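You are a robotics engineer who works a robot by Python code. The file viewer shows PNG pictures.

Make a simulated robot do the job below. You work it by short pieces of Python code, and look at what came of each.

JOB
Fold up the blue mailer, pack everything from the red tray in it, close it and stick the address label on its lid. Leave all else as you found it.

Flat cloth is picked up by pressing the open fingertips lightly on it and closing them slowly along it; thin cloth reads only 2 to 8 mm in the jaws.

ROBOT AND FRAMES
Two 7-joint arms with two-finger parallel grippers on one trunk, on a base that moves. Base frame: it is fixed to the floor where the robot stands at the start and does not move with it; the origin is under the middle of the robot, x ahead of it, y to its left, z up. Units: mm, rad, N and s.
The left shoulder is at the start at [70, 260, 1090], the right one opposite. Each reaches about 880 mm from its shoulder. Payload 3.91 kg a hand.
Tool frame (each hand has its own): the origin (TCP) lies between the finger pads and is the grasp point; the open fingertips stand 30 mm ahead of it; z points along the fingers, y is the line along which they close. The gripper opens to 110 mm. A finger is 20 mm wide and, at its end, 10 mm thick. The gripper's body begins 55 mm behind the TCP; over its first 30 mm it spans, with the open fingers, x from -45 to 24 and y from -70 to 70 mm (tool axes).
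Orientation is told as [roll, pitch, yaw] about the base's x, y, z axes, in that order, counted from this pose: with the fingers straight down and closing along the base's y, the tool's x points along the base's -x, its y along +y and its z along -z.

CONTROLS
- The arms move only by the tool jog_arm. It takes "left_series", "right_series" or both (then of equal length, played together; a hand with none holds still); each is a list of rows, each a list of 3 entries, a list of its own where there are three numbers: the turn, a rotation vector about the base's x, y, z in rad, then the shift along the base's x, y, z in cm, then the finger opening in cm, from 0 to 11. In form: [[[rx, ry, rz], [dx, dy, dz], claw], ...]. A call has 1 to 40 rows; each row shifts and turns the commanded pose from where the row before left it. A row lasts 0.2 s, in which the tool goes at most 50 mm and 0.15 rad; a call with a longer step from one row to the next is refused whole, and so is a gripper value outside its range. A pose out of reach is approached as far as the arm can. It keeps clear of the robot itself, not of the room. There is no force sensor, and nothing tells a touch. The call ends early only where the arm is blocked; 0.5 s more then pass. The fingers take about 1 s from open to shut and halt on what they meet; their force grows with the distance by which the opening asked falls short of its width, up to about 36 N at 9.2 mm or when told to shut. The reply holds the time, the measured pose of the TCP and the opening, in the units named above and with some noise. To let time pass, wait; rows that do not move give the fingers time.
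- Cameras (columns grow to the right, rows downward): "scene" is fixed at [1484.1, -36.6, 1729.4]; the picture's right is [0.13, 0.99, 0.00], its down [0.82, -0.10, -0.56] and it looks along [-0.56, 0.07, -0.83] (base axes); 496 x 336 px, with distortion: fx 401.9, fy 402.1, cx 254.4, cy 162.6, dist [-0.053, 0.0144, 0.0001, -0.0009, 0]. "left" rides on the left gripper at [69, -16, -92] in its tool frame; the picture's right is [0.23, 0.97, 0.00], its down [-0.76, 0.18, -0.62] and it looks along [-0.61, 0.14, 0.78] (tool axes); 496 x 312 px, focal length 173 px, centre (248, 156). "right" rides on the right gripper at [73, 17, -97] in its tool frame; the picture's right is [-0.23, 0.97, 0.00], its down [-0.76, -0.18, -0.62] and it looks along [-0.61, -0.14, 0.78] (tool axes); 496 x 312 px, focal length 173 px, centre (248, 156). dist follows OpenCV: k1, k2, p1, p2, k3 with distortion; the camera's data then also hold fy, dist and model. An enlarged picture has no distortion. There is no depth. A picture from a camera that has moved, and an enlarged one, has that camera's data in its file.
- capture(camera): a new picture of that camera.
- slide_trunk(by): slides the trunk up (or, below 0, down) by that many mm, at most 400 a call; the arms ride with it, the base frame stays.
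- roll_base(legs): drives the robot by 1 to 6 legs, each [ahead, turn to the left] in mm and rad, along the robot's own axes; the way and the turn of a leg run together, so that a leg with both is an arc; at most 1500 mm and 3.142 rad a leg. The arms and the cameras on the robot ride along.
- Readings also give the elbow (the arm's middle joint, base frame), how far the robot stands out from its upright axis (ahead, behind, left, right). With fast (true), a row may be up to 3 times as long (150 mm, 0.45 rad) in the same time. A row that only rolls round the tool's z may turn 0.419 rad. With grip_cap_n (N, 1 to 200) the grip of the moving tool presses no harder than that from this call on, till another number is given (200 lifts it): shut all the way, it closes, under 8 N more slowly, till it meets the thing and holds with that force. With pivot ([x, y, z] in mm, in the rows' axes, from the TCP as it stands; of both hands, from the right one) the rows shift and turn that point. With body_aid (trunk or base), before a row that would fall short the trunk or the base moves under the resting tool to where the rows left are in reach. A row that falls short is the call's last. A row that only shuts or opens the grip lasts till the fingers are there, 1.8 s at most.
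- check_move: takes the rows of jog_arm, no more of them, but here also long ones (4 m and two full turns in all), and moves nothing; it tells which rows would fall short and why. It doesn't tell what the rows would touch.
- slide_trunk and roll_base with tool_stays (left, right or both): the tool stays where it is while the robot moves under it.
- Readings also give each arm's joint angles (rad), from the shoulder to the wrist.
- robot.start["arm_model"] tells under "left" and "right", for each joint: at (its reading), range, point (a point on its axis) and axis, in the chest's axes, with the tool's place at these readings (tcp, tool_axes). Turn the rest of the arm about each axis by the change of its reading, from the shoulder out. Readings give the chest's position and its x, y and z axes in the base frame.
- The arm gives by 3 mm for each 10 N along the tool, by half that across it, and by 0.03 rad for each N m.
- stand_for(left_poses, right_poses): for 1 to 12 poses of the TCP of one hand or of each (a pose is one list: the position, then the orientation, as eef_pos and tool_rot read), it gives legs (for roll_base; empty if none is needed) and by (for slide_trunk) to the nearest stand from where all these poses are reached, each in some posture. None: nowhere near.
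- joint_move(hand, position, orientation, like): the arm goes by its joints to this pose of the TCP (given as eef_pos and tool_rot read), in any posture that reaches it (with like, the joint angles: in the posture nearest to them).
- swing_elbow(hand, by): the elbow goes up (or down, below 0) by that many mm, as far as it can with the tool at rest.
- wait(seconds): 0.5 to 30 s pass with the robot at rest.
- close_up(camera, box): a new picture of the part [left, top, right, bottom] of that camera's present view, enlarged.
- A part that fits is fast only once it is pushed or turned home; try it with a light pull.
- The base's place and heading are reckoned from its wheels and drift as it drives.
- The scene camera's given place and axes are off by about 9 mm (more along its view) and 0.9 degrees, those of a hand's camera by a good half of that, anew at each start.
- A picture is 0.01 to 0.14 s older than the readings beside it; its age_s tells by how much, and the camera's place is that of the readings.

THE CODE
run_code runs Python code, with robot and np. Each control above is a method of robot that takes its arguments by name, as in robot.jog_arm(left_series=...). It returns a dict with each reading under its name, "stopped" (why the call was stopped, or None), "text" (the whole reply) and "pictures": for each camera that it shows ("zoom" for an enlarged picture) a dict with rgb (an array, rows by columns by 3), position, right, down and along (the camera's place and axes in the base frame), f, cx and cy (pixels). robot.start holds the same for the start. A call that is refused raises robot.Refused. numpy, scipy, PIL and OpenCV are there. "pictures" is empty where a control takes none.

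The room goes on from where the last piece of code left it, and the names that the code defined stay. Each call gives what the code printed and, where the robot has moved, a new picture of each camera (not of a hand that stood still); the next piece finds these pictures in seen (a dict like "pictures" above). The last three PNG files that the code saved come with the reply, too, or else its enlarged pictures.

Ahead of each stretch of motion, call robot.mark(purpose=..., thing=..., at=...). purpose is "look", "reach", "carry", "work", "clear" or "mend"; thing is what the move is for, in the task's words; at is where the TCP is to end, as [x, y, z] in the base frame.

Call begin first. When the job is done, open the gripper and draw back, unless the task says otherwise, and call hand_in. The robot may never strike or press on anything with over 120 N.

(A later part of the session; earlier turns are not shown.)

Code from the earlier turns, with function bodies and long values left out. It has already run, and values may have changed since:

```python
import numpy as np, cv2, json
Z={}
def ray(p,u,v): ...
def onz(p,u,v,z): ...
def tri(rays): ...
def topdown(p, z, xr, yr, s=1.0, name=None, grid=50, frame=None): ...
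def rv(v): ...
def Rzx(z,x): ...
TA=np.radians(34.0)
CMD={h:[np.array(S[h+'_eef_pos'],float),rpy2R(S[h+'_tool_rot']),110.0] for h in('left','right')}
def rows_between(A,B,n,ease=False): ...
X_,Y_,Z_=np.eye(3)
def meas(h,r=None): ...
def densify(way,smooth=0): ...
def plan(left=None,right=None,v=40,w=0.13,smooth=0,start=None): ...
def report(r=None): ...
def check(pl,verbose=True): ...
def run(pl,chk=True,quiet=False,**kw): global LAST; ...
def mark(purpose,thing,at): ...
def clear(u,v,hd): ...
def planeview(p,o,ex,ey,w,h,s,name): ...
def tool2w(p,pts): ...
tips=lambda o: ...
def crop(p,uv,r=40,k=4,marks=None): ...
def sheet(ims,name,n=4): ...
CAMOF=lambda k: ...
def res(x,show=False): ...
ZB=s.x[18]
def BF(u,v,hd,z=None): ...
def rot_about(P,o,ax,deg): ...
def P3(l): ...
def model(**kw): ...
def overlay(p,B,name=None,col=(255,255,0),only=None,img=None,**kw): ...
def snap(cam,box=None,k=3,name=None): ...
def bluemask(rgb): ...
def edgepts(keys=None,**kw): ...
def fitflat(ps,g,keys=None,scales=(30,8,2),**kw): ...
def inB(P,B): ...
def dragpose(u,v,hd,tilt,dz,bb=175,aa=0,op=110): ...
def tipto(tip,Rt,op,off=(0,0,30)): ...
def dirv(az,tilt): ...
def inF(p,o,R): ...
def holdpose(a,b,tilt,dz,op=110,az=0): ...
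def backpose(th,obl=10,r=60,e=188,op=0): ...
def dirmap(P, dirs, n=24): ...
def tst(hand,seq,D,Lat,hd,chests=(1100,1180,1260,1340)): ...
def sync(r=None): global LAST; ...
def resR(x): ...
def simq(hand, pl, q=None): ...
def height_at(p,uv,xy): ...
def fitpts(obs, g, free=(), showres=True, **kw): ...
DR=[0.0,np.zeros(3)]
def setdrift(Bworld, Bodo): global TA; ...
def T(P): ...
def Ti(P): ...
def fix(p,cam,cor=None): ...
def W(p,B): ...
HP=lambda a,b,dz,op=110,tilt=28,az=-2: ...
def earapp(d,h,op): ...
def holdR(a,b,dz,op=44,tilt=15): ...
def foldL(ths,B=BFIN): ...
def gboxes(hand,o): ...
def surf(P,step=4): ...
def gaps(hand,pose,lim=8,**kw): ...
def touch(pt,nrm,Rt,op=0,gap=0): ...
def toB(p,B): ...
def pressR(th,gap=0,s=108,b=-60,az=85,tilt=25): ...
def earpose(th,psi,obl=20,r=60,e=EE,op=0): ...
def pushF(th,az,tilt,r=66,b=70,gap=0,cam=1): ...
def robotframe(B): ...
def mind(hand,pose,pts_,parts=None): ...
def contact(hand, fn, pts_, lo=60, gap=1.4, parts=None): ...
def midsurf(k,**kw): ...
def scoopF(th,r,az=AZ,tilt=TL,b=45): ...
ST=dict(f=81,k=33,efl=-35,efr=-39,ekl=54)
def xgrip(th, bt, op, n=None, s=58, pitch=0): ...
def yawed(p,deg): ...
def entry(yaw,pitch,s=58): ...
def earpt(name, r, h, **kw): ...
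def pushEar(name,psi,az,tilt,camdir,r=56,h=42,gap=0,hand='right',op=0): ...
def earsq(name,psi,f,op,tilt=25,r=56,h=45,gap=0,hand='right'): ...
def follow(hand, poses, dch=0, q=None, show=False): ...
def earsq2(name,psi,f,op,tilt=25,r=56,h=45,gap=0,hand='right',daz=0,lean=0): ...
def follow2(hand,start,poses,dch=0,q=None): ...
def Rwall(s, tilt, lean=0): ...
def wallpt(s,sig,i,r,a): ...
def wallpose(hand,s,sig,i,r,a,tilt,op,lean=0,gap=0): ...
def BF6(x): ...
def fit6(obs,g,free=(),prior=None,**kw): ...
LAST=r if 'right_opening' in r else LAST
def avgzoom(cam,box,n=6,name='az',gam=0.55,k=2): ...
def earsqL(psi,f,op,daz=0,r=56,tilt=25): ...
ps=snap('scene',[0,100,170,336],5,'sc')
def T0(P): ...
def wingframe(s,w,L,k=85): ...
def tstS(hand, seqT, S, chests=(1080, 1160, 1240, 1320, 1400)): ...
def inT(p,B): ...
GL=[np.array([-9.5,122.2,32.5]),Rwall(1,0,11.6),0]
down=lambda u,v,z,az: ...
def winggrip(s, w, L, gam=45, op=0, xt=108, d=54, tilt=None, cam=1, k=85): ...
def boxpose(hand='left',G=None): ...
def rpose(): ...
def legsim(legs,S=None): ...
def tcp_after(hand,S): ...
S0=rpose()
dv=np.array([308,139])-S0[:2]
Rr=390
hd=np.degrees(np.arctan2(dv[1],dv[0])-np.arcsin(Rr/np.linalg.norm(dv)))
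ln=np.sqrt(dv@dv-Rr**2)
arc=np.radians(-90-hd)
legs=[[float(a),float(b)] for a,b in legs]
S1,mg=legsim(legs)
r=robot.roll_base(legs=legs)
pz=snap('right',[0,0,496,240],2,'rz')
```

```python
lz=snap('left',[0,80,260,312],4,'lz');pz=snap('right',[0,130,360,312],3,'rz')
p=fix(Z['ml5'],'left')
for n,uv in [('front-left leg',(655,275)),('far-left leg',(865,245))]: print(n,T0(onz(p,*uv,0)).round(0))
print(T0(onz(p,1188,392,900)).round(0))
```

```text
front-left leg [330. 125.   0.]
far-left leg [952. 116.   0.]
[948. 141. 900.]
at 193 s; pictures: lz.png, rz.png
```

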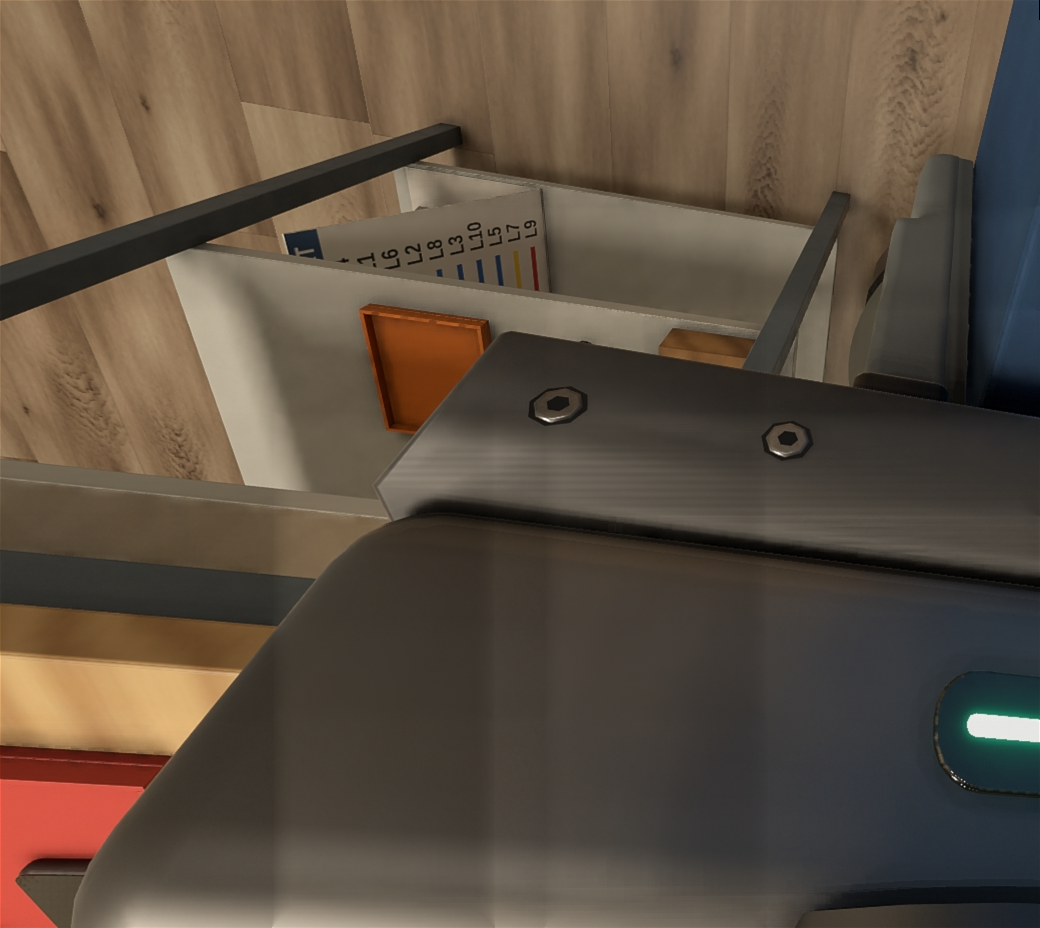

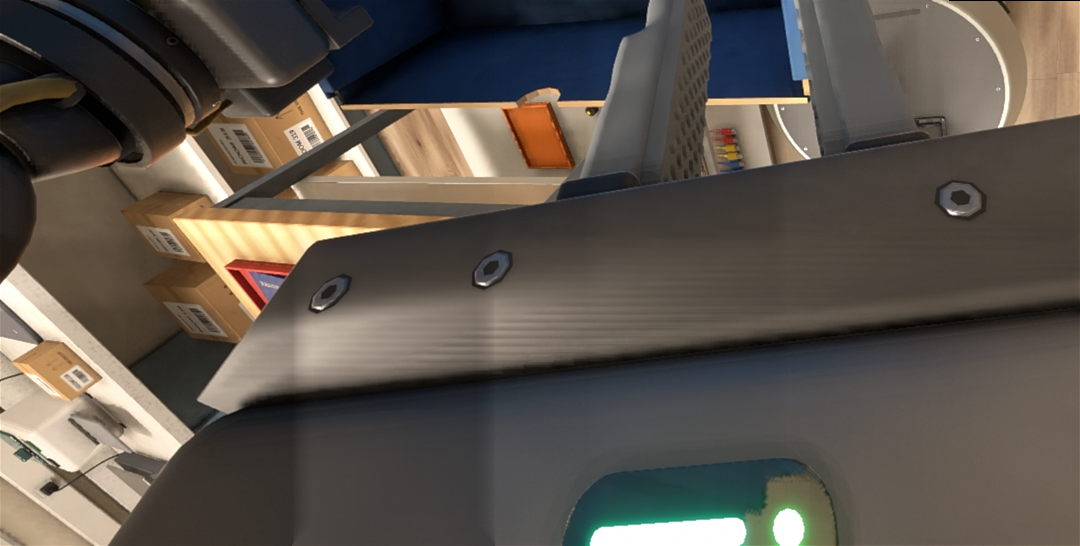

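```python
for n,p,uv,z in [('front leg outer',lz,(851,195),0),('front leg inner',lz,(835,192),0),('far leg a',lz,(461,127),0),('far leg b',lz,(444,124),0),('end edge',lz,(0,651),900),('end edge',lz,(238,673),900),('tray base',lz,(0,745),900),('tray base',lz,(168,756),900),
 ('far corner',pz,(172,218),900),('end edge',pz,(400,227),900),('tray corner',pz,(236,260),900),('far edge',pz,(250,312),900)]:
    print(n,T(onz(p,*uv,z)).round(0))
ps2=snap('scene',[0,100,170,336],5,'sc2');d=np.abs(ps2['rgb'].astype(int)-ps['rgb'].astype(int)).max(2);print((d>40).mean())
```

```text
front leg outer [  329. -1271.    -0.]
front leg inner [  356. -1272.     0.]
far leg a [  941. -1275.     0.]
far leg b [  965. -1276.     0.]
end edge [  606. -1285.   900.]
end edge [  507. -1282.   900.]
tray base [  634. -1210.   900.]
tray base [  558. -1209.   900.]
far corner [  966. -1292.   900.]
end edge [  507. -1291.   900.]
tray corner [  890. -1215.   900.]
far edge [  968. -1098.   900.]
0.004536390827517447
at 193 s; pictures: sc2.png
```

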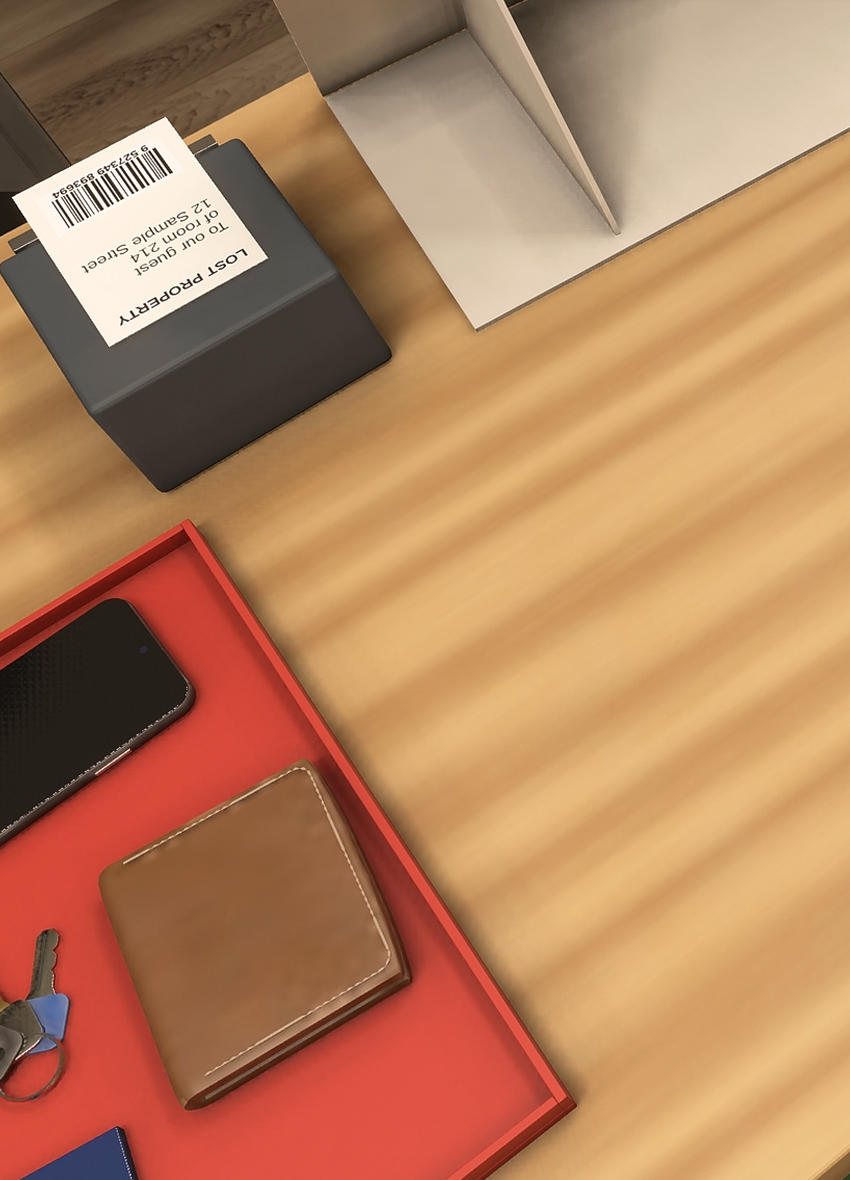

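```python
legs=[[96.,float(np.radians(-27.5))],[float(372*np.radians(85)),float(np.radians(85))]]
S1,mg=legsim(legs);print(S1,mg)
mark('carry','blue mailer, to the red tray',tcp_after('left',S1))
r=robot.roll_base(legs=legs);sync(r);print(rpose(),r['stopped'])
```

```text
[  143.85399257 -1645.28153019   -30.01742278] 12.382594500943867
[  144.74068753 -1625.88349234   -28.84654456] None
at 199 s; pictures: scene, right, left
```

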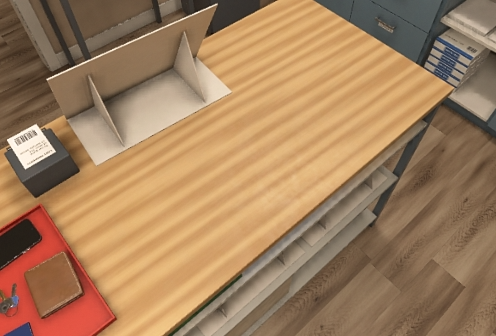

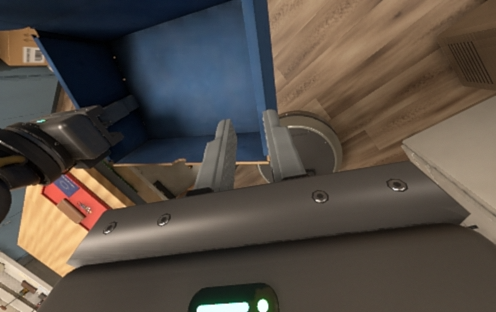

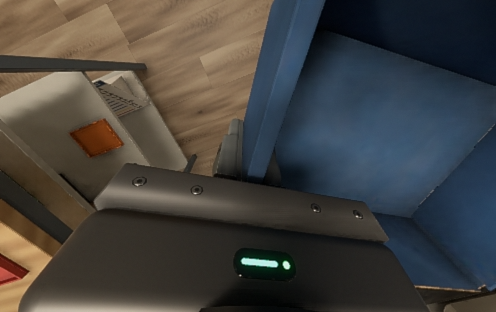

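```python
legs=[[80.,0.],[float(165*np.radians(58)),float(np.radians(58))],[float(45*np.radians(59.5)),float(np.radians(59.5))]]
S1,mg=legsim(legs);print(S1,mg)
mark('carry','blue mailer, to the red tray',tcp_after('left',S1))
r=robot.roll_base(legs=legs);sync(r);print(rpose(),r['stopped']);report()
pz=snap('right',[0,0,496,240],3,'rz');lz=snap('left',[0,0,496,240],2,'lz')
```

```text
[  397.86708433 -1625.81021768    88.65345544] 57.81021767900643
[  404.53203117 -1626.28069816    87.63577519] None
  left [ 864.5 -755.1 1016. ] err [0. 0. 0.] rot err [0. 0. 0.] open 8.9 q [ 1.94  0.39 -2.01  1.89 -1.15  0.02 -0.19] elb [ 754. -979. 1356.]
  right [1098.3 -666.1 1124.6] err [0. 0. 0.] rot err [0. 0. 0.] open 24.5 q [ 2.11  0.36 -1.82  2.07 -1.1   0.12  0.25] elb [1395. -596. 1422.]
  t 205.7 chest [1298.4, -1118.5, 1239.7] stopped None
at 206 s; pictures: scene, right, left, rz.png, lz.png
```

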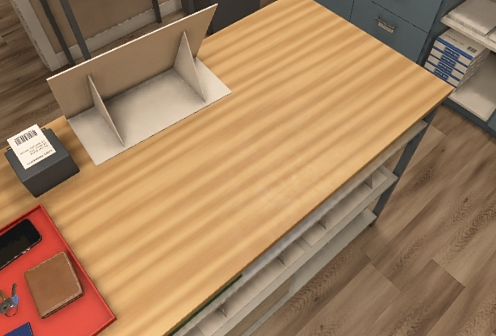

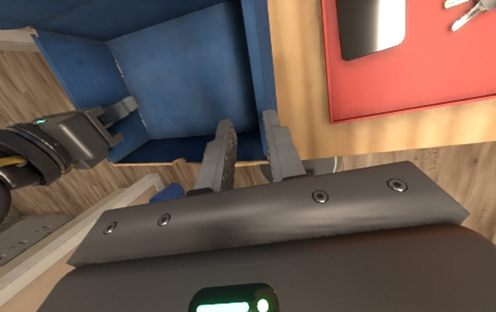

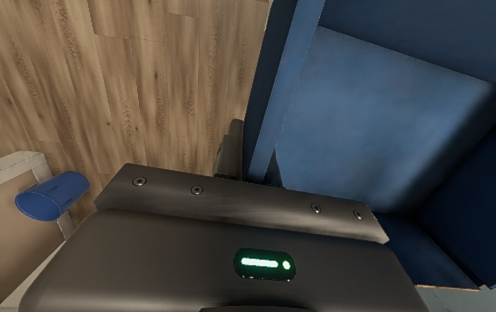

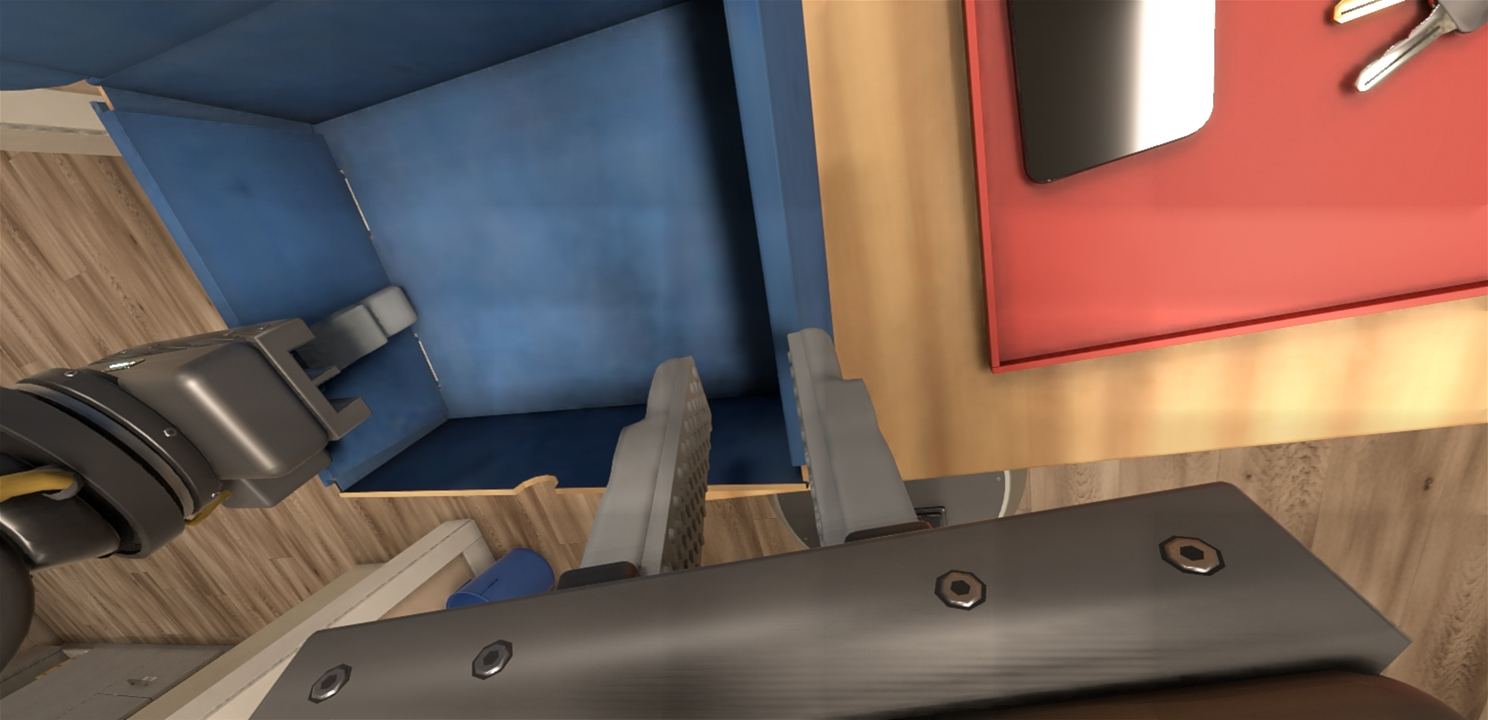

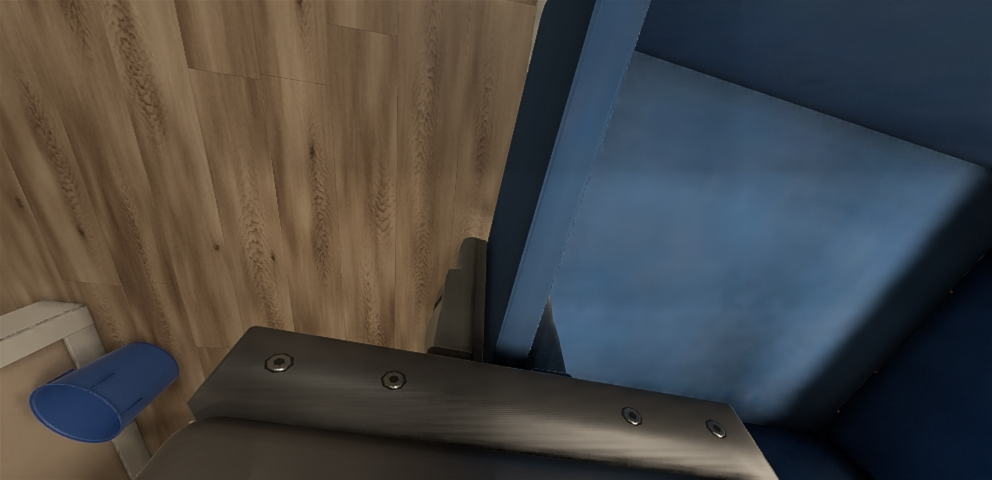

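```python
for n,uv,z in [('end edge',(910,479),900),('end edge',(1480,423),900),('tray corner top',(993,369),920),('tray corner top',(993,369),925),('tray left rim',(962,0),920),('tray left rim',(962,0),925),('tray near rim',(1487,289),920),('tray near base',(1487,294),900),('tray base corner',(995,374),900),('phone c',(1035,183),910)]:
    print(n,T(onz(pz,*uv,z)).round(1))
for n,uv,z in [('far-left top',(189,519),918),('far-left top',(189,519),922),('corner2 top',(571,1097),918),('corner2 top',(571,1097),922),('corner2 base',(577,1106),900),('left rim',(0,636),920),('disp base',(163,492),900),('disp base',(392,357),900)]:
    print(n,T(onz(ps2,*uv,z)).round(1))
obs=[(pz,(79.6,117.5),(317,125)),(pz,(-79.6,117.5),(448,418)),(pz,('front',2),(340,493)),(pz,('front',6),(806,493)),(pz,('front',3),(518,492)),(pz,('front',5),(555,489)),(pz,('back',2),(100,84)),(pz,(60,117),(343,170)),(pz,(26.5,117),(371,236)),(pz,(-26.5,117),(417,335)),(pz,(-60,117),(440,387))]
ob,Rb=boxpose();g=np.r_[T(ob)[:2],np.degrees(np.arctan2(Rb[1,0],Rb[0,0])-TA),ob[2]-ZB];print(g)
x=fit6(obs,g,free=('f','k'),**ST);X6=x;ob,Rb=BF6(x);m=meas('left');print(((m[0]-ob)@Rb).round(1),(Rb.T@m[1]).round(3))
```

```text
end edge [  514.2 -1273.    900. ]
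end edge [  785.  -1283.8   900. ]
tray corner top [  570.3 -1201.2   920. ]
tray corner top [  569.8 -1199.6   925. ]
tray left rim [  574.6 -1034.8   920. ]
tray left rim [  574.  -1035.9   925. ]
tray near rim [  761.4 -1208.6   920. ]
tray near base [  776.2 -1217.9   900. ]
tray base corner [  572.9 -1210.9   900. ]
phone c [  598.9 -1115.1   910. ]
far-left top [ 543.2 -938.5  918. ]
far-left top [ 546.5 -938.1  922. ]
corner2 top [ 884.2 -936.7  918. ]
corner2 top [ 885.8 -936.3  922. ]
corner2 base [ 881.6 -938.4  900. ]
left rim [  545.5 -1026.4   920. ]
disp base [ 506.5 -943.2  900. ]
disp base [ 508.2 -825.3  900. ]
[  379.73386789 -1085.6832122     82.36457598    79.84546343]
fit (u,v,hd,dz,pitch(front up),roll(left up)) [  376.7 -1083.     80.7    72.6    -2.      2.1    83.9    84.8] ('f', 'k') res [ 6. -0.  2. -3. -3.  0. -2. -3. -0.  0.  4.  3. -4.  2.  0. -1.  2.  2.
 -2. -2. -2. -1.]
[-14.1 119.7  36.7] [[ 0.984  0.029  0.173]
 [ 0.033 -0.999 -0.023]
 [ 0.173  0.029 -0.985]]
at 206 s; pictures: none, as the robot has not moved
```

```python
setdrift((545.5,-1210,0),(570.3,-1200.5,-2.0));print(rpose())
def TP(u,v,z): return Ti([u,v,z])
def TR(Rm): return rv(Z_*TA)@Rm
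def WT(p): return [Ti(p[0]),TR(p[1]),p[2]]
def toT(p): return [T(p[0]),rv(-Z_*TA)@p[1],p[2]]
BX=np.array([408.,-1092,90]);print(toT(CMD['left'])[0],toT(CMD['right'])[0])
G2=[np.array([-11,122.2,33.5]),Rwall(1,0,11.0),0]
lw=[W([G2[0]+Z_*45,G2[1],0],BX),W([G2[0]+Z_*0,G2[1],0],BX)]
rw=[WT([np.array([700,-1080,1090.]),Rzx(dirv(90,10),Y_),100])]
pl=plan(left=lw,right=rw,v=28,smooth=20)
for a,b in zip(pl['left'],pl['right']):
    Rb=a[1]@G2[1].T;ob=a[0]-Rb@G2[0];print(T(ob).round(0),gaps('right',[(b[0]-ob)@Rb,Rb.T@b[1],b[2]],25,**ST))
check(pl)
```

```text
[  394.69254461 -1641.30654275    89.63577519]
[  228.70354968 -1099.59719858  1016.        ] [  472.84995637 -1154.14966967  1124.6       ]
[  356. -1099.   979.] 
[  367. -1098.   973.] 
[  377. -1096.   967.] 
[  387. -1095.   960.] 
[  397. -1093.   954.] 
[  404. -1092.   944.] 
[  408. -1092.   933.] 
[  408. -1092.   921.] 
[  408. -1092.   909.] 
[  408. -1092.   903.] 
check(10 rows): every row is in reach
at 206 s; pictures: scene
```

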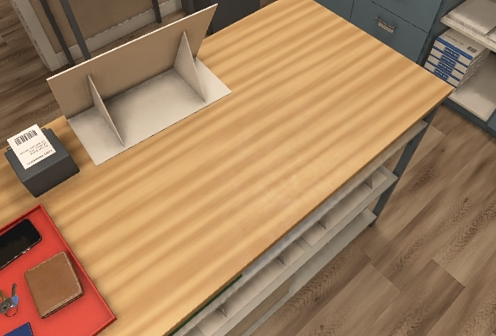

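```python
BX=np.array([408.,-1105,90])
lw=[W([G2[0]+Z_*45,G2[1],0],BX),W([G2[0]+Z_*0,G2[1],0],BX)]
pl=plan(left=lw,right=rw,v=28,smooth=20)
mark('carry','blue mailer, down beside the red tray',pl['left'][-1][0])
run(pl)
pz=snap('right',[0,0,496,240],3,'rz');RZ1=pz
topdown(pz,908,(500,920),(-1260,-900),s=2.2,name='td',frame=(DR[1][:2],TA));None
```

```text
left [ 920.9 -739.3  936.7] err [-0.3 -2.   0.3] rot err [-0.002 -0.004 -0.005] open 8.9 q [ 1.76  0.23 -2.02  1.82 -1.13 -0.11 -0.01] elb [ 790. -923. 1296.]
  right [1246.9 -479.4 1088.2] err [-0.1 -0.3 -1.8] rot err [-0.003  0.004 -0.002] open 99.5 q [ 2.11  0.65 -2.09  1.78 -1.23  0.22 -0.49] elb [1502. -565. 1392.]
  t 208.9 chest [1299.0, -1117.2, 1239.7] stopped None
at 209 s; pictures: scene, right, left, rz.png, td.png
```

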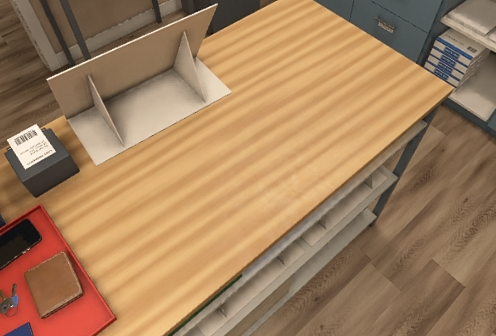

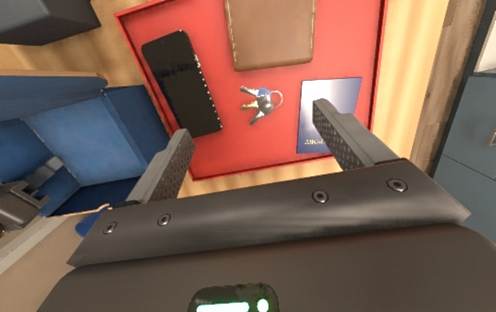

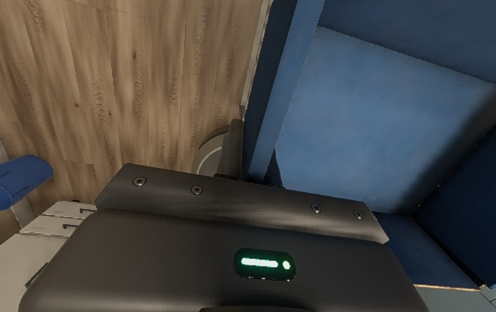

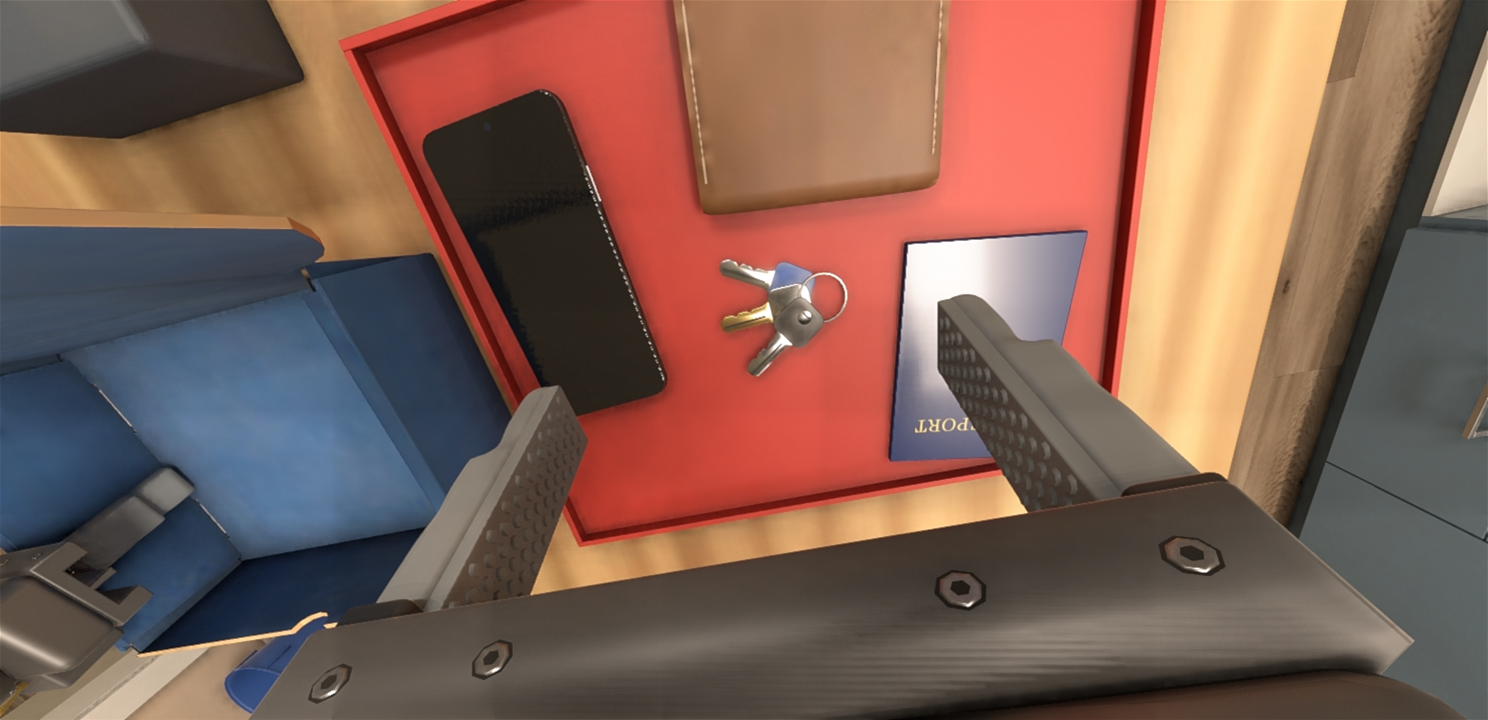

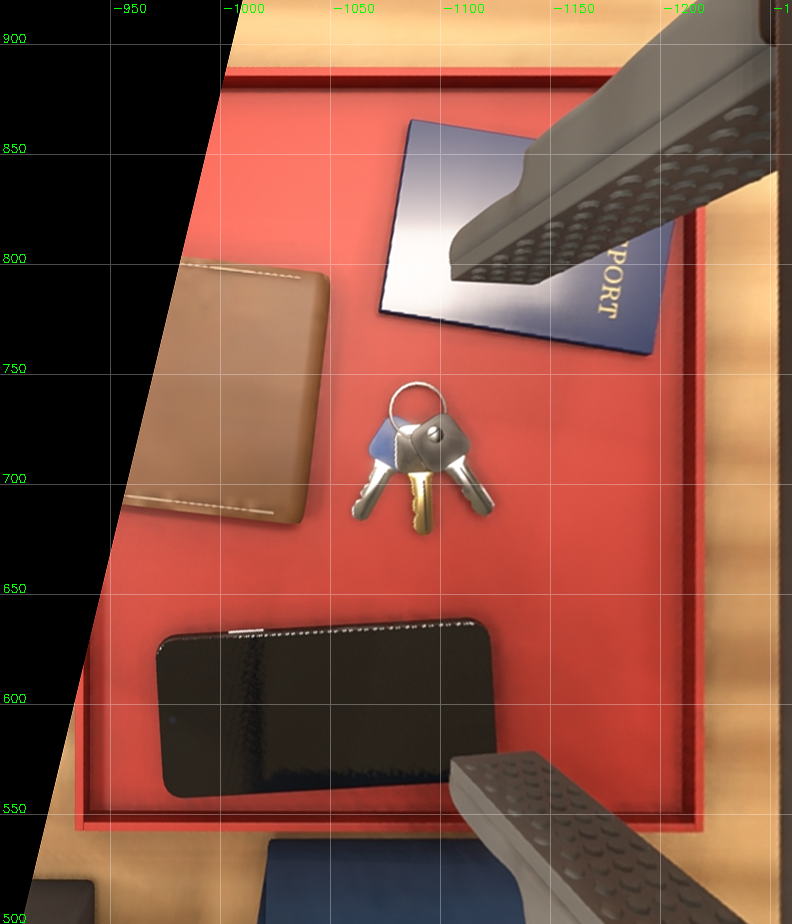

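```python
s1=snap('scene',[0,270,130,336],8,'s1');r1=snap('right',[225,60,380,165],6,'r1');r2=snap('right',[105,0,235,190],6,'r2')
```

```text
at 209 s; pictures: s1.png, r1.png, r2.png
```

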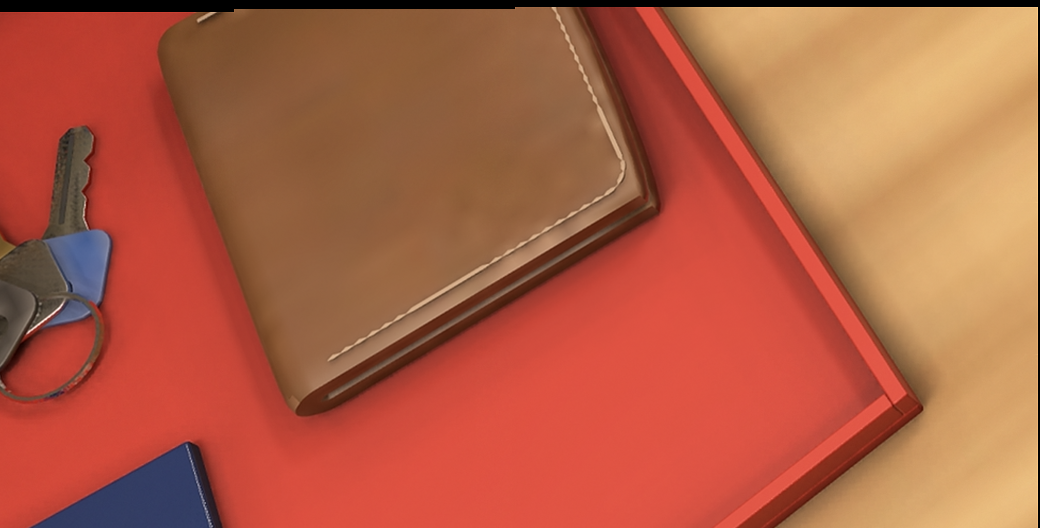

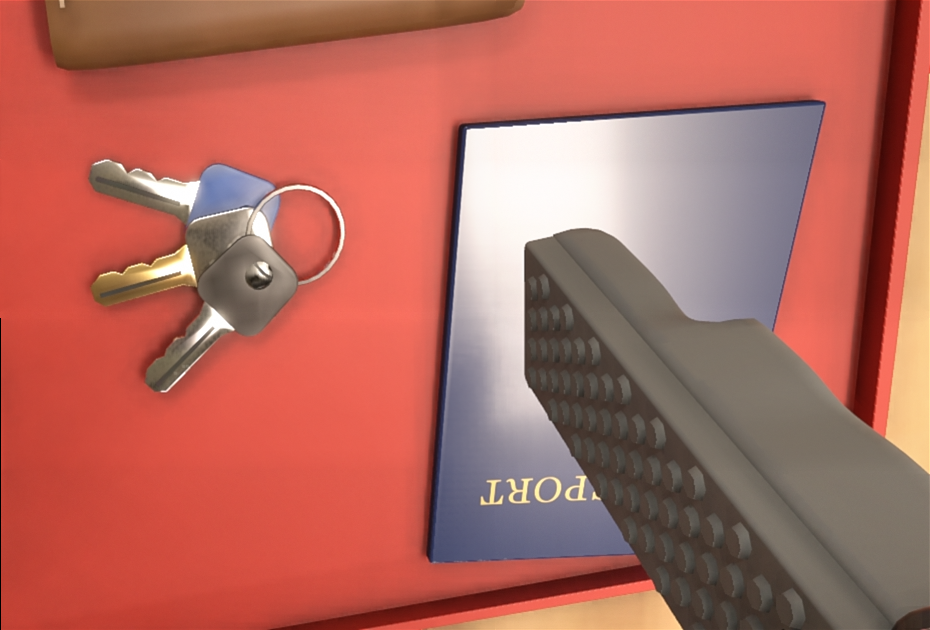

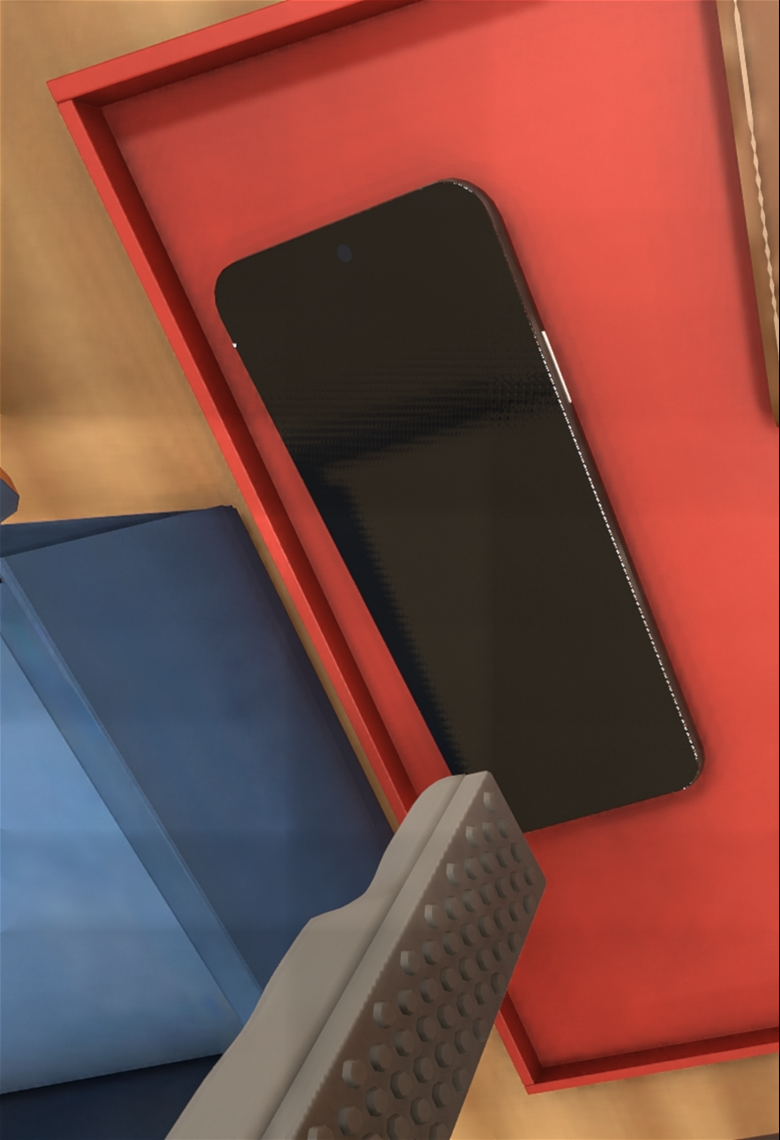

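```python
from scipy.optimize import minimize_scalar
def upright(p,top,bot,zb=None,zt=None):
    if zb is not None:
        Pb=onz(p,*bot,zb);s=minimize_scalar(lambda z:np.linalg.norm(onz(p,*top,z)[:2]-Pb[:2]),bounds=(zb-5,zb+120),method='bounded');return T(Pb).round(1),round(s.x,1),round(s.fun,1)
    Pt=onz(p,*top,zt);s=minimize_scalar(lambda z:np.linalg.norm(onz(p,*bot,z)[:2]-Pt[:2]),bounds=(zt-120,zt+5),method='bounded');return T(Pt).round(1),round(s.x,1),round(s.fun,1)
print('tray outer',upright(s1,(907,396),(923,408),zb=900))
print('tray inner',upright(r2,(73,101),(103,107),zt=920),upright(r2,(533,1083),(545,1066),zt=920))
print('passport',upright(s1,(188,441),(199,446),zb=904),upright(r1,(466,126),(458,126),zb=904))
print('wallet',upright(s1,(645,192),(660,208),zb=904))
for n,a,b in [('passport corner',(s1,188,441),(r1,466,126)),('key tip',(s1,76,127),(r1,89,172)),('blue key corner',(s1,106,232),(r1,214,165)),('tray corner',(ps2,189,519),(r2,47,82)),('phone cam',(ps2,143,650),(r2,344,253)),('disp corner',(ps2,163,492),(RZ1,303,78))]:
    pa=dict(a[0])
    if a[0] is ps2: pa=fix(Z['sc2'],'scene')
    P,e=tri([ray(pa,a[1],a[2]),ray(*b)]);print(n,T(P).round(1),np.round(e,1),'| scene@908',T(onz(pa,a[1],a[2],908))[:2].round(1),'right@908',T(onz(b[0],b[1],b[2],908))[:2].round(1))
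for z in(906,908,910):
    A,B_,C=[onz(r1,*uv,z) for uv in[(466,126),(825,103),(432,560)]];print(z,np.linalg.norm(A-B_).round(1),np.linalg.norm(A-C).round(1),T(A).round(1),T(B_).round(1),T(C).round(1))
print('box corner',T(onz(r2,233,506,900)).round(1),T(onz(r2,390,825,900)).round(1))
```

```text
tray outer (array([ 881.2, -938.3,  900. ]), np.float64(912.9), np.float64(0.3))
tray inner (array([ 553.7, -942.1,  920. ]), np.float64(910.3), np.float64(0.6)) (array([  552.6, -1207.8,   920. ]), np.float64(909.8), np.float64(1.1))
passport (array([  773.4, -1075.6,   904. ]), np.float64(909.5), np.float64(0.1)) (array([  778.8, -1072.9,   904. ]), np.float64(910.8), np.float64(0.7))
wallet (array([ 795.6, -963.3,  904. ]), np.float64(916.0), np.float64(0.6))
passport corner [  777.8 -1072.3   917.8] [1.1 1.1] | scene@908 [  772.6 -1076.1] right@908 [  779.8 -1072.7]
key tip [  685.5 -1062.2   917.8] [1.2 1.2] | scene@908 [  679.3 -1065.9] right@908 [  684.1 -1062.2]
blue key corner [  716.3 -1067.3   917.8] [1. 1.] | scene@908 [  710.4 -1070.8] right@908 [  716.1 -1067.7]
tray corner [ 550.8 -938.4  924.5] [1.9 1.9] | scene@908 [ 535.1 -939.4] right@908 [ 542.9 -934.1]
phone cam [ 600.6 -981.1  927.6] [0.9 0.9] | scene@908 [ 584.9 -983.5] right@908 [ 593.  -978.3]
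disp corner [ 519.8 -942.4  912.8] [2. 2.] | scene@908 [ 513.2 -942.4] right@908 [ 518.9 -942. ]
906 88.1 125.5 [  780.3 -1073.    906. ] [  867.2 -1087.5   906. ] [  760.4 -1196.9   906. ]
908 87.5 124.6 [  779.8 -1072.7   908. ] [  866.1 -1087.1   908. ] [  760.  -1195.8   908. ]
910 86.9 123.7 [  779.4 -1072.4   910. ] [  865.1 -1086.7   910. ] [  759.7 -1194.6   910. ]
box corner [  533.7 -1022.4   900. ] [  534.4 -1117.4   900. ]
at 209 s; pictures: none, as the robot has not moved
```

```python
pz=RZ1
obs=[(pz,(79.6,117.5),(60,355)),(pz,(-79.6,117.5),(242,560)),(pz,('front',2),(138,655)),(pz,('front',3),(293,633)),(pz,('front',5),(328,614)),(pz,(83,-126.9,-2.8),(431,254)),(pz,(83,-126.9,83.3),(313,279)),(pz,(60,117),(99,387)),(pz,(26.5,117),(136,432)),(pz,(-60,117),(227,531))]
x=fit6(obs,BX,free=('f',),prior=lambda x:np.array([x[3],x[4],x[5]])*np.array([3,6,6]),**ST);BX1=x[:3]
overlay(pz,BF(*BX1),'rz_o',**ST);print(toB(meas('left'),BX1)[0])
print('phone',[T(onz(r2,*uv,911.5)).round(1)[:2] for uv in[(236,346),(452,770),(541,345),(690,738),(300,238),(400,199),(560,823),(660,797)]])
print('rim inner top',[T(onz(r2,*uv,913)).round(1)[:2] for uv in[(73,101),(533,1083),(400,800)]])
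print('wallet',[T(onz(pz,*uv,915)).round(1)[:2] for uv in[(703,213),(938,186),(674,0),(950,0)]],[T(onz(ps2 if 0 else fix(Z['sc2'],'scene'),*uv,915)).round(1)[:2] for uv in[(100,872),(308,762),(405,972),(183,1100)]])
print('keys',[T(onz(r1,*uv,z)).round(1)[:2] for uv,z in[((214,165),906),((250,336),911),((344,232),911),((92,292),908)]])
```

```text
fit (u,v,hd,dz,pitch(front up),roll(left up)) [ 4.0690e+02 -1.1037e+03  8.9800e+01 -1.3000e+00 -7.0000e-01  4.0000e-01
  8.4400e+01] ('f',) res [ 5. -1.  5. -2. -3.  1. -1. -3. -3. 10.  1. -4.  0.  0. -6. -3. -0.  0.
  3.  6. -4. -4.  3.]
[-14.13897109 122.42520298  33.81859121]
phone [array([ 560. , -990.2]), array([  567. , -1101.8]), array([  632.4, -1006.8]), array([  637.8, -1107.6]), array([ 585.8, -973.9]), array([ 611.7, -972.5]), array([  591.9, -1124.2]), array([  623.8, -1122.8])]
rim inner top [array([ 549.6, -940. ]), array([  548.5, -1212.3]), array([  548.8, -1106.7])]
wallet [array([  683.1, -1036.1]), array([  793.7, -1049.9]), array([ 692.2, -957.3]), array([ 801.8, -983.5])] [array([  674.9, -1038.1]), array([ 687.3, -951.3]), array([ 796.2, -962.6]), array([  784.1, -1051. ])]
keys [array([  716.1, -1068. ]), array([  717.3, -1113. ]), array([  746.2, -1091.1]), array([  677.2, -1092.4])]
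at 209 s; pictures: rz_o.png
```

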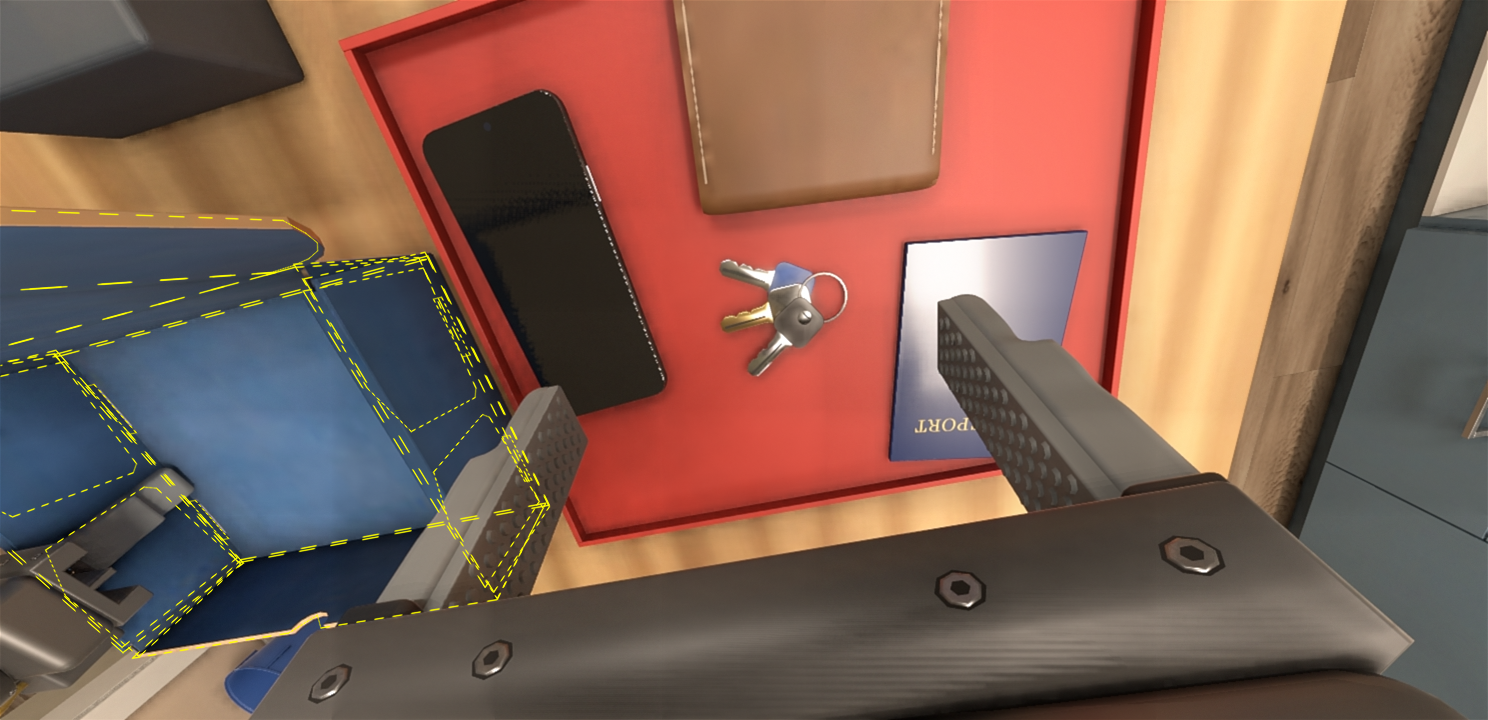

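```python
def backoff(p,d,op=None): return [p[0]-p[1][:,2]*d,p[1],p[2] if op is None else op]
def downT(u,v,ztip,az,op,lean=0): return WT(tipto((u,v,ztip),Rzx(dirv(az,lean),dirv(az,90)),op))
ST.update(f=84.2,k=85)
cl=toB(CMD['left'],BX1);wg=winggrip(1,0,0,45);pre=backoff(wg,62,34);print(pre[0])
lw=[[cl[0]+np.array([-8,0,50]),cl[1],26],[cl[0]+np.array([-14,8,105]),Rwall(1,6,12),26],[np.array([20,205,205.]),rows_between([cl[0],Rwall(1,6,12),0],pre,2)[0][1],30],pre]
for p in densify([[cl[0],cl[1],26]]+lw,20)[::12]: print((p[0]+p[1][:,2]*30).round(0),gaps('left',p,15,**ST))
PP=(811.4,-1151.4,80.7)
rw=[downT(PP[0],PP[1],975,PP[2],100),downT(PP[0],PP[1],926,PP[2],100)]
l0=W([cl[0],cl[1],26],BX1)
pl=plan(left=[W(p,BX1) for p in lw],right=rw,v=36,w=0.14,smooth=20,start={'left':l0,'right':CMD['right']})
pl={'left':[l0,l0]+pl['left'],'right':pl['right']+[pl['right'][-1]]*2}
check(pl);simq('left',pl);simq('right',pl)
```

```text
[101.26950337 225.06854249 246.34468219]
[ -7. 121.   4.] tip+/floor 2, tip-/floor 9, tip+/efl 13, fin+/efl 13, car+/efl 12, tip-/efl 12, fin-/efl 12, car-/efl 10, rail/efl 2, block/efl 0, tip+/ekl 14, tip-/ekl 13, car+/sl 14, tip-/sl 10, fin-/sl 10, car-/sl 8, rail/sl 2, block/sl -1, tip+/il 13, fin+/il 13, car+/il 11, tip-/il 13, fin-/il 13, car-/il 11, rail/il 1, block/il -1
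[-11. 121.  27.] tip+/efl 13, fin+/efl 13, tip-/efl 12, fin-/efl 12, tip-/ekl 14, tip-/sl 10, fin-/sl 10, tip+/il 13, fin+/il 13, tip-/il 13, fin-/il 13
[-14. 122.  50.] tip+/efl 13, fin+/efl 13, tip-/efl 13, fin-/efl 13, tip-/sl 10, fin-/sl 10, tip+/il 12, fin+/il 12, tip-/il 14, fin-/il 14
[-17. 123.  74.] tip+/efl 12, tip-/efl 14, tip+/sl 14, tip-/sl 12, tip+/il 11, tip-/il 15
[-19. 125.  97.] 
[-16. 131. 114.] 
[ -9. 141. 125.] 
[ -2. 151. 136.] 
[  5. 160. 146.] 
[ 12. 170. 157.] 
[ 19. 180. 168.] 
[ 27. 188. 178.] 
[ 37. 192. 186.] 
[ 48. 194. 193.] 
[ 59. 196. 200.] 
[ 70. 198. 207.] tip-/wl 9
[ 81. 200. 214.] tip-/wl 12
[ 92. 202. 221.] 
check(18 rows): every row is in reach
left end q [ 1.96  0.59 -2.05  1.21 -0.76  1.01 -2.06] elbow [  717. -1042.  1353.] worst err 0.0
right end q [ 1.93  0.9  -2.23  1.81 -1.16  0.13 -0.56] elbow [1583. -559. 1311.] worst err 0.0
at 209 s; pictures: scene
```

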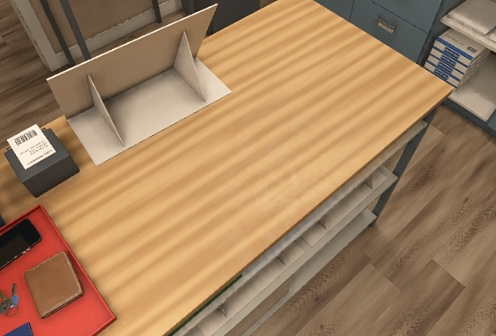

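```python
lw[-1]=backoff(wg,68,34)
mark('clear','left wall of the blue mailer',l0[0])
run({'left':[l0]},chk=False,quiet=True)
pl=plan(left=[W(p,BX1) for p in lw],right=rw,v=36,w=0.14,smooth=20)
mark('reach','passport',pl['right'][-1][0])
run(pl)
pz=snap('right',[100,30,400,200],4,'rz')
topdown(pz,908.5,(740,900),(-1230,-1060),s=5,name='td',grid=10,frame=(DR[1][:2],TA));print(toT(meas('right'))[0])
```

```text
left [ 768.5 -702.4 1154.1] err [ 0.5 -1.2  0.6] rot err [ 0.001 -0.001  0.002] open 32.9 q [ 1.98  0.59 -2.06  1.21 -0.77  1.03 -2.06] elb [  715. -1046.  1358.]
  right [1379.6 -476.   958. ] err [0.3 1.3 2. ] rot err [ 0.001  0.004 -0.   ] open 99.5 q [ 1.92  0.91 -2.22  1.8  -1.17  0.13 -0.57] elb [1586. -560. 1308.]
  t 213.4 chest [1299.6, -1117.5, 1239.8] stopped None
[  812.34137572 -1150.50601925   958.        ]
at 213 s; pictures: scene, right, left, rz.png, td.png
```

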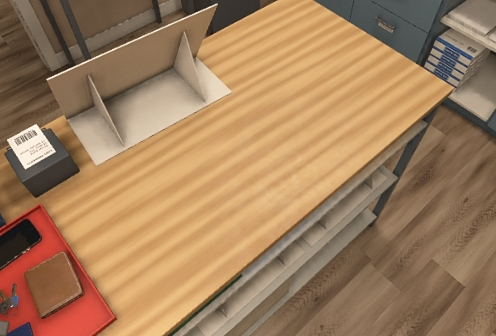

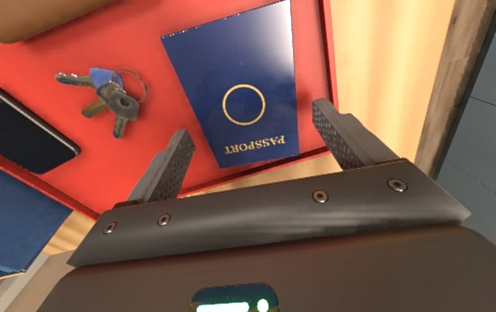

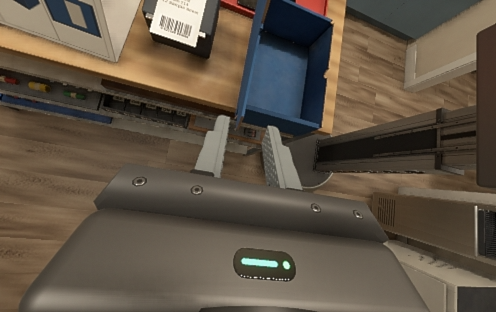

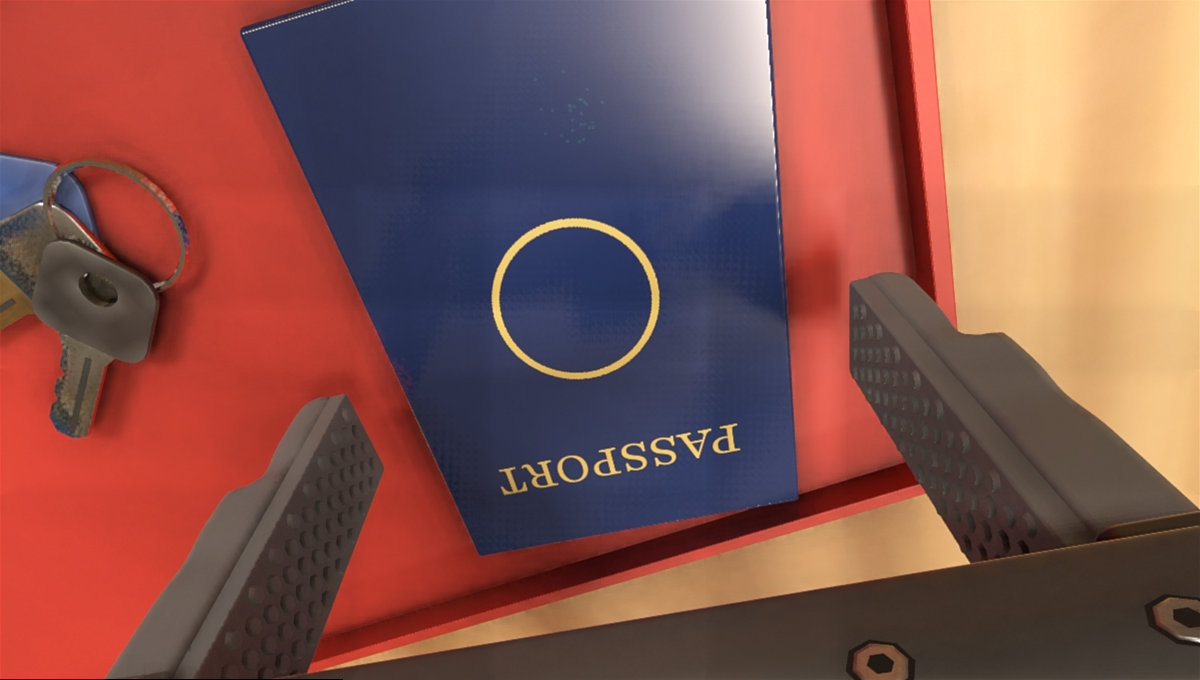

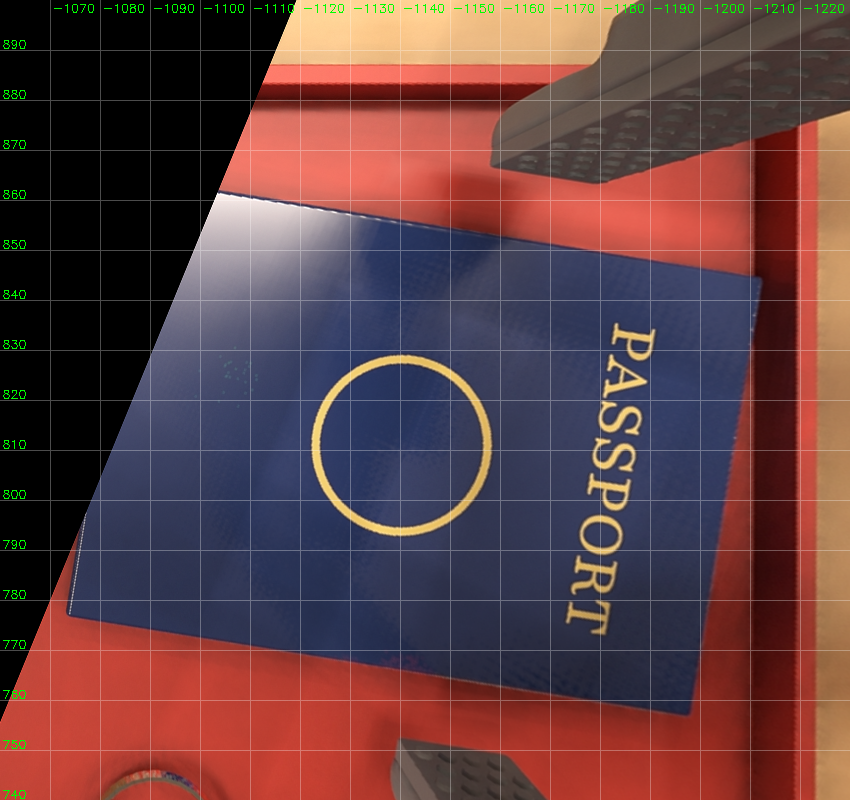

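```python
g=downT(809.0,-1152,901.0,80.7,100)
mark('reach','passport',g[0])
run(plan(right=[g],v=12),chk=False);print(toT(meas('right'))[0])
pz=snap('right',[100,30,400,200],3,'rz')
```

```text
left [ 768.9 -702.6 1154. ] err [ 0.9 -1.4  0.5] rot err [ 0.002 -0.     0.001] open 32.9 q [ 1.97  0.59 -2.06  1.21 -0.77  1.02 -2.06] elb [  717. -1045.  1360.]
  right [1377.3 -478.7  935. ] err [-0.3  0.4  4. ] rot err [0.004 0.002 0.001] open 99.6 q [ 1.84  0.91 -2.17  1.78 -1.16  0.08 -0.57] elb [1580. -554. 1294.]
  t 214.8 chest [1300.1, -1118.3, 1243.3] stopped None
[  808.93431512 -1151.49188846   935.        ]
at 215 s; pictures: scene, right, rz.png
```

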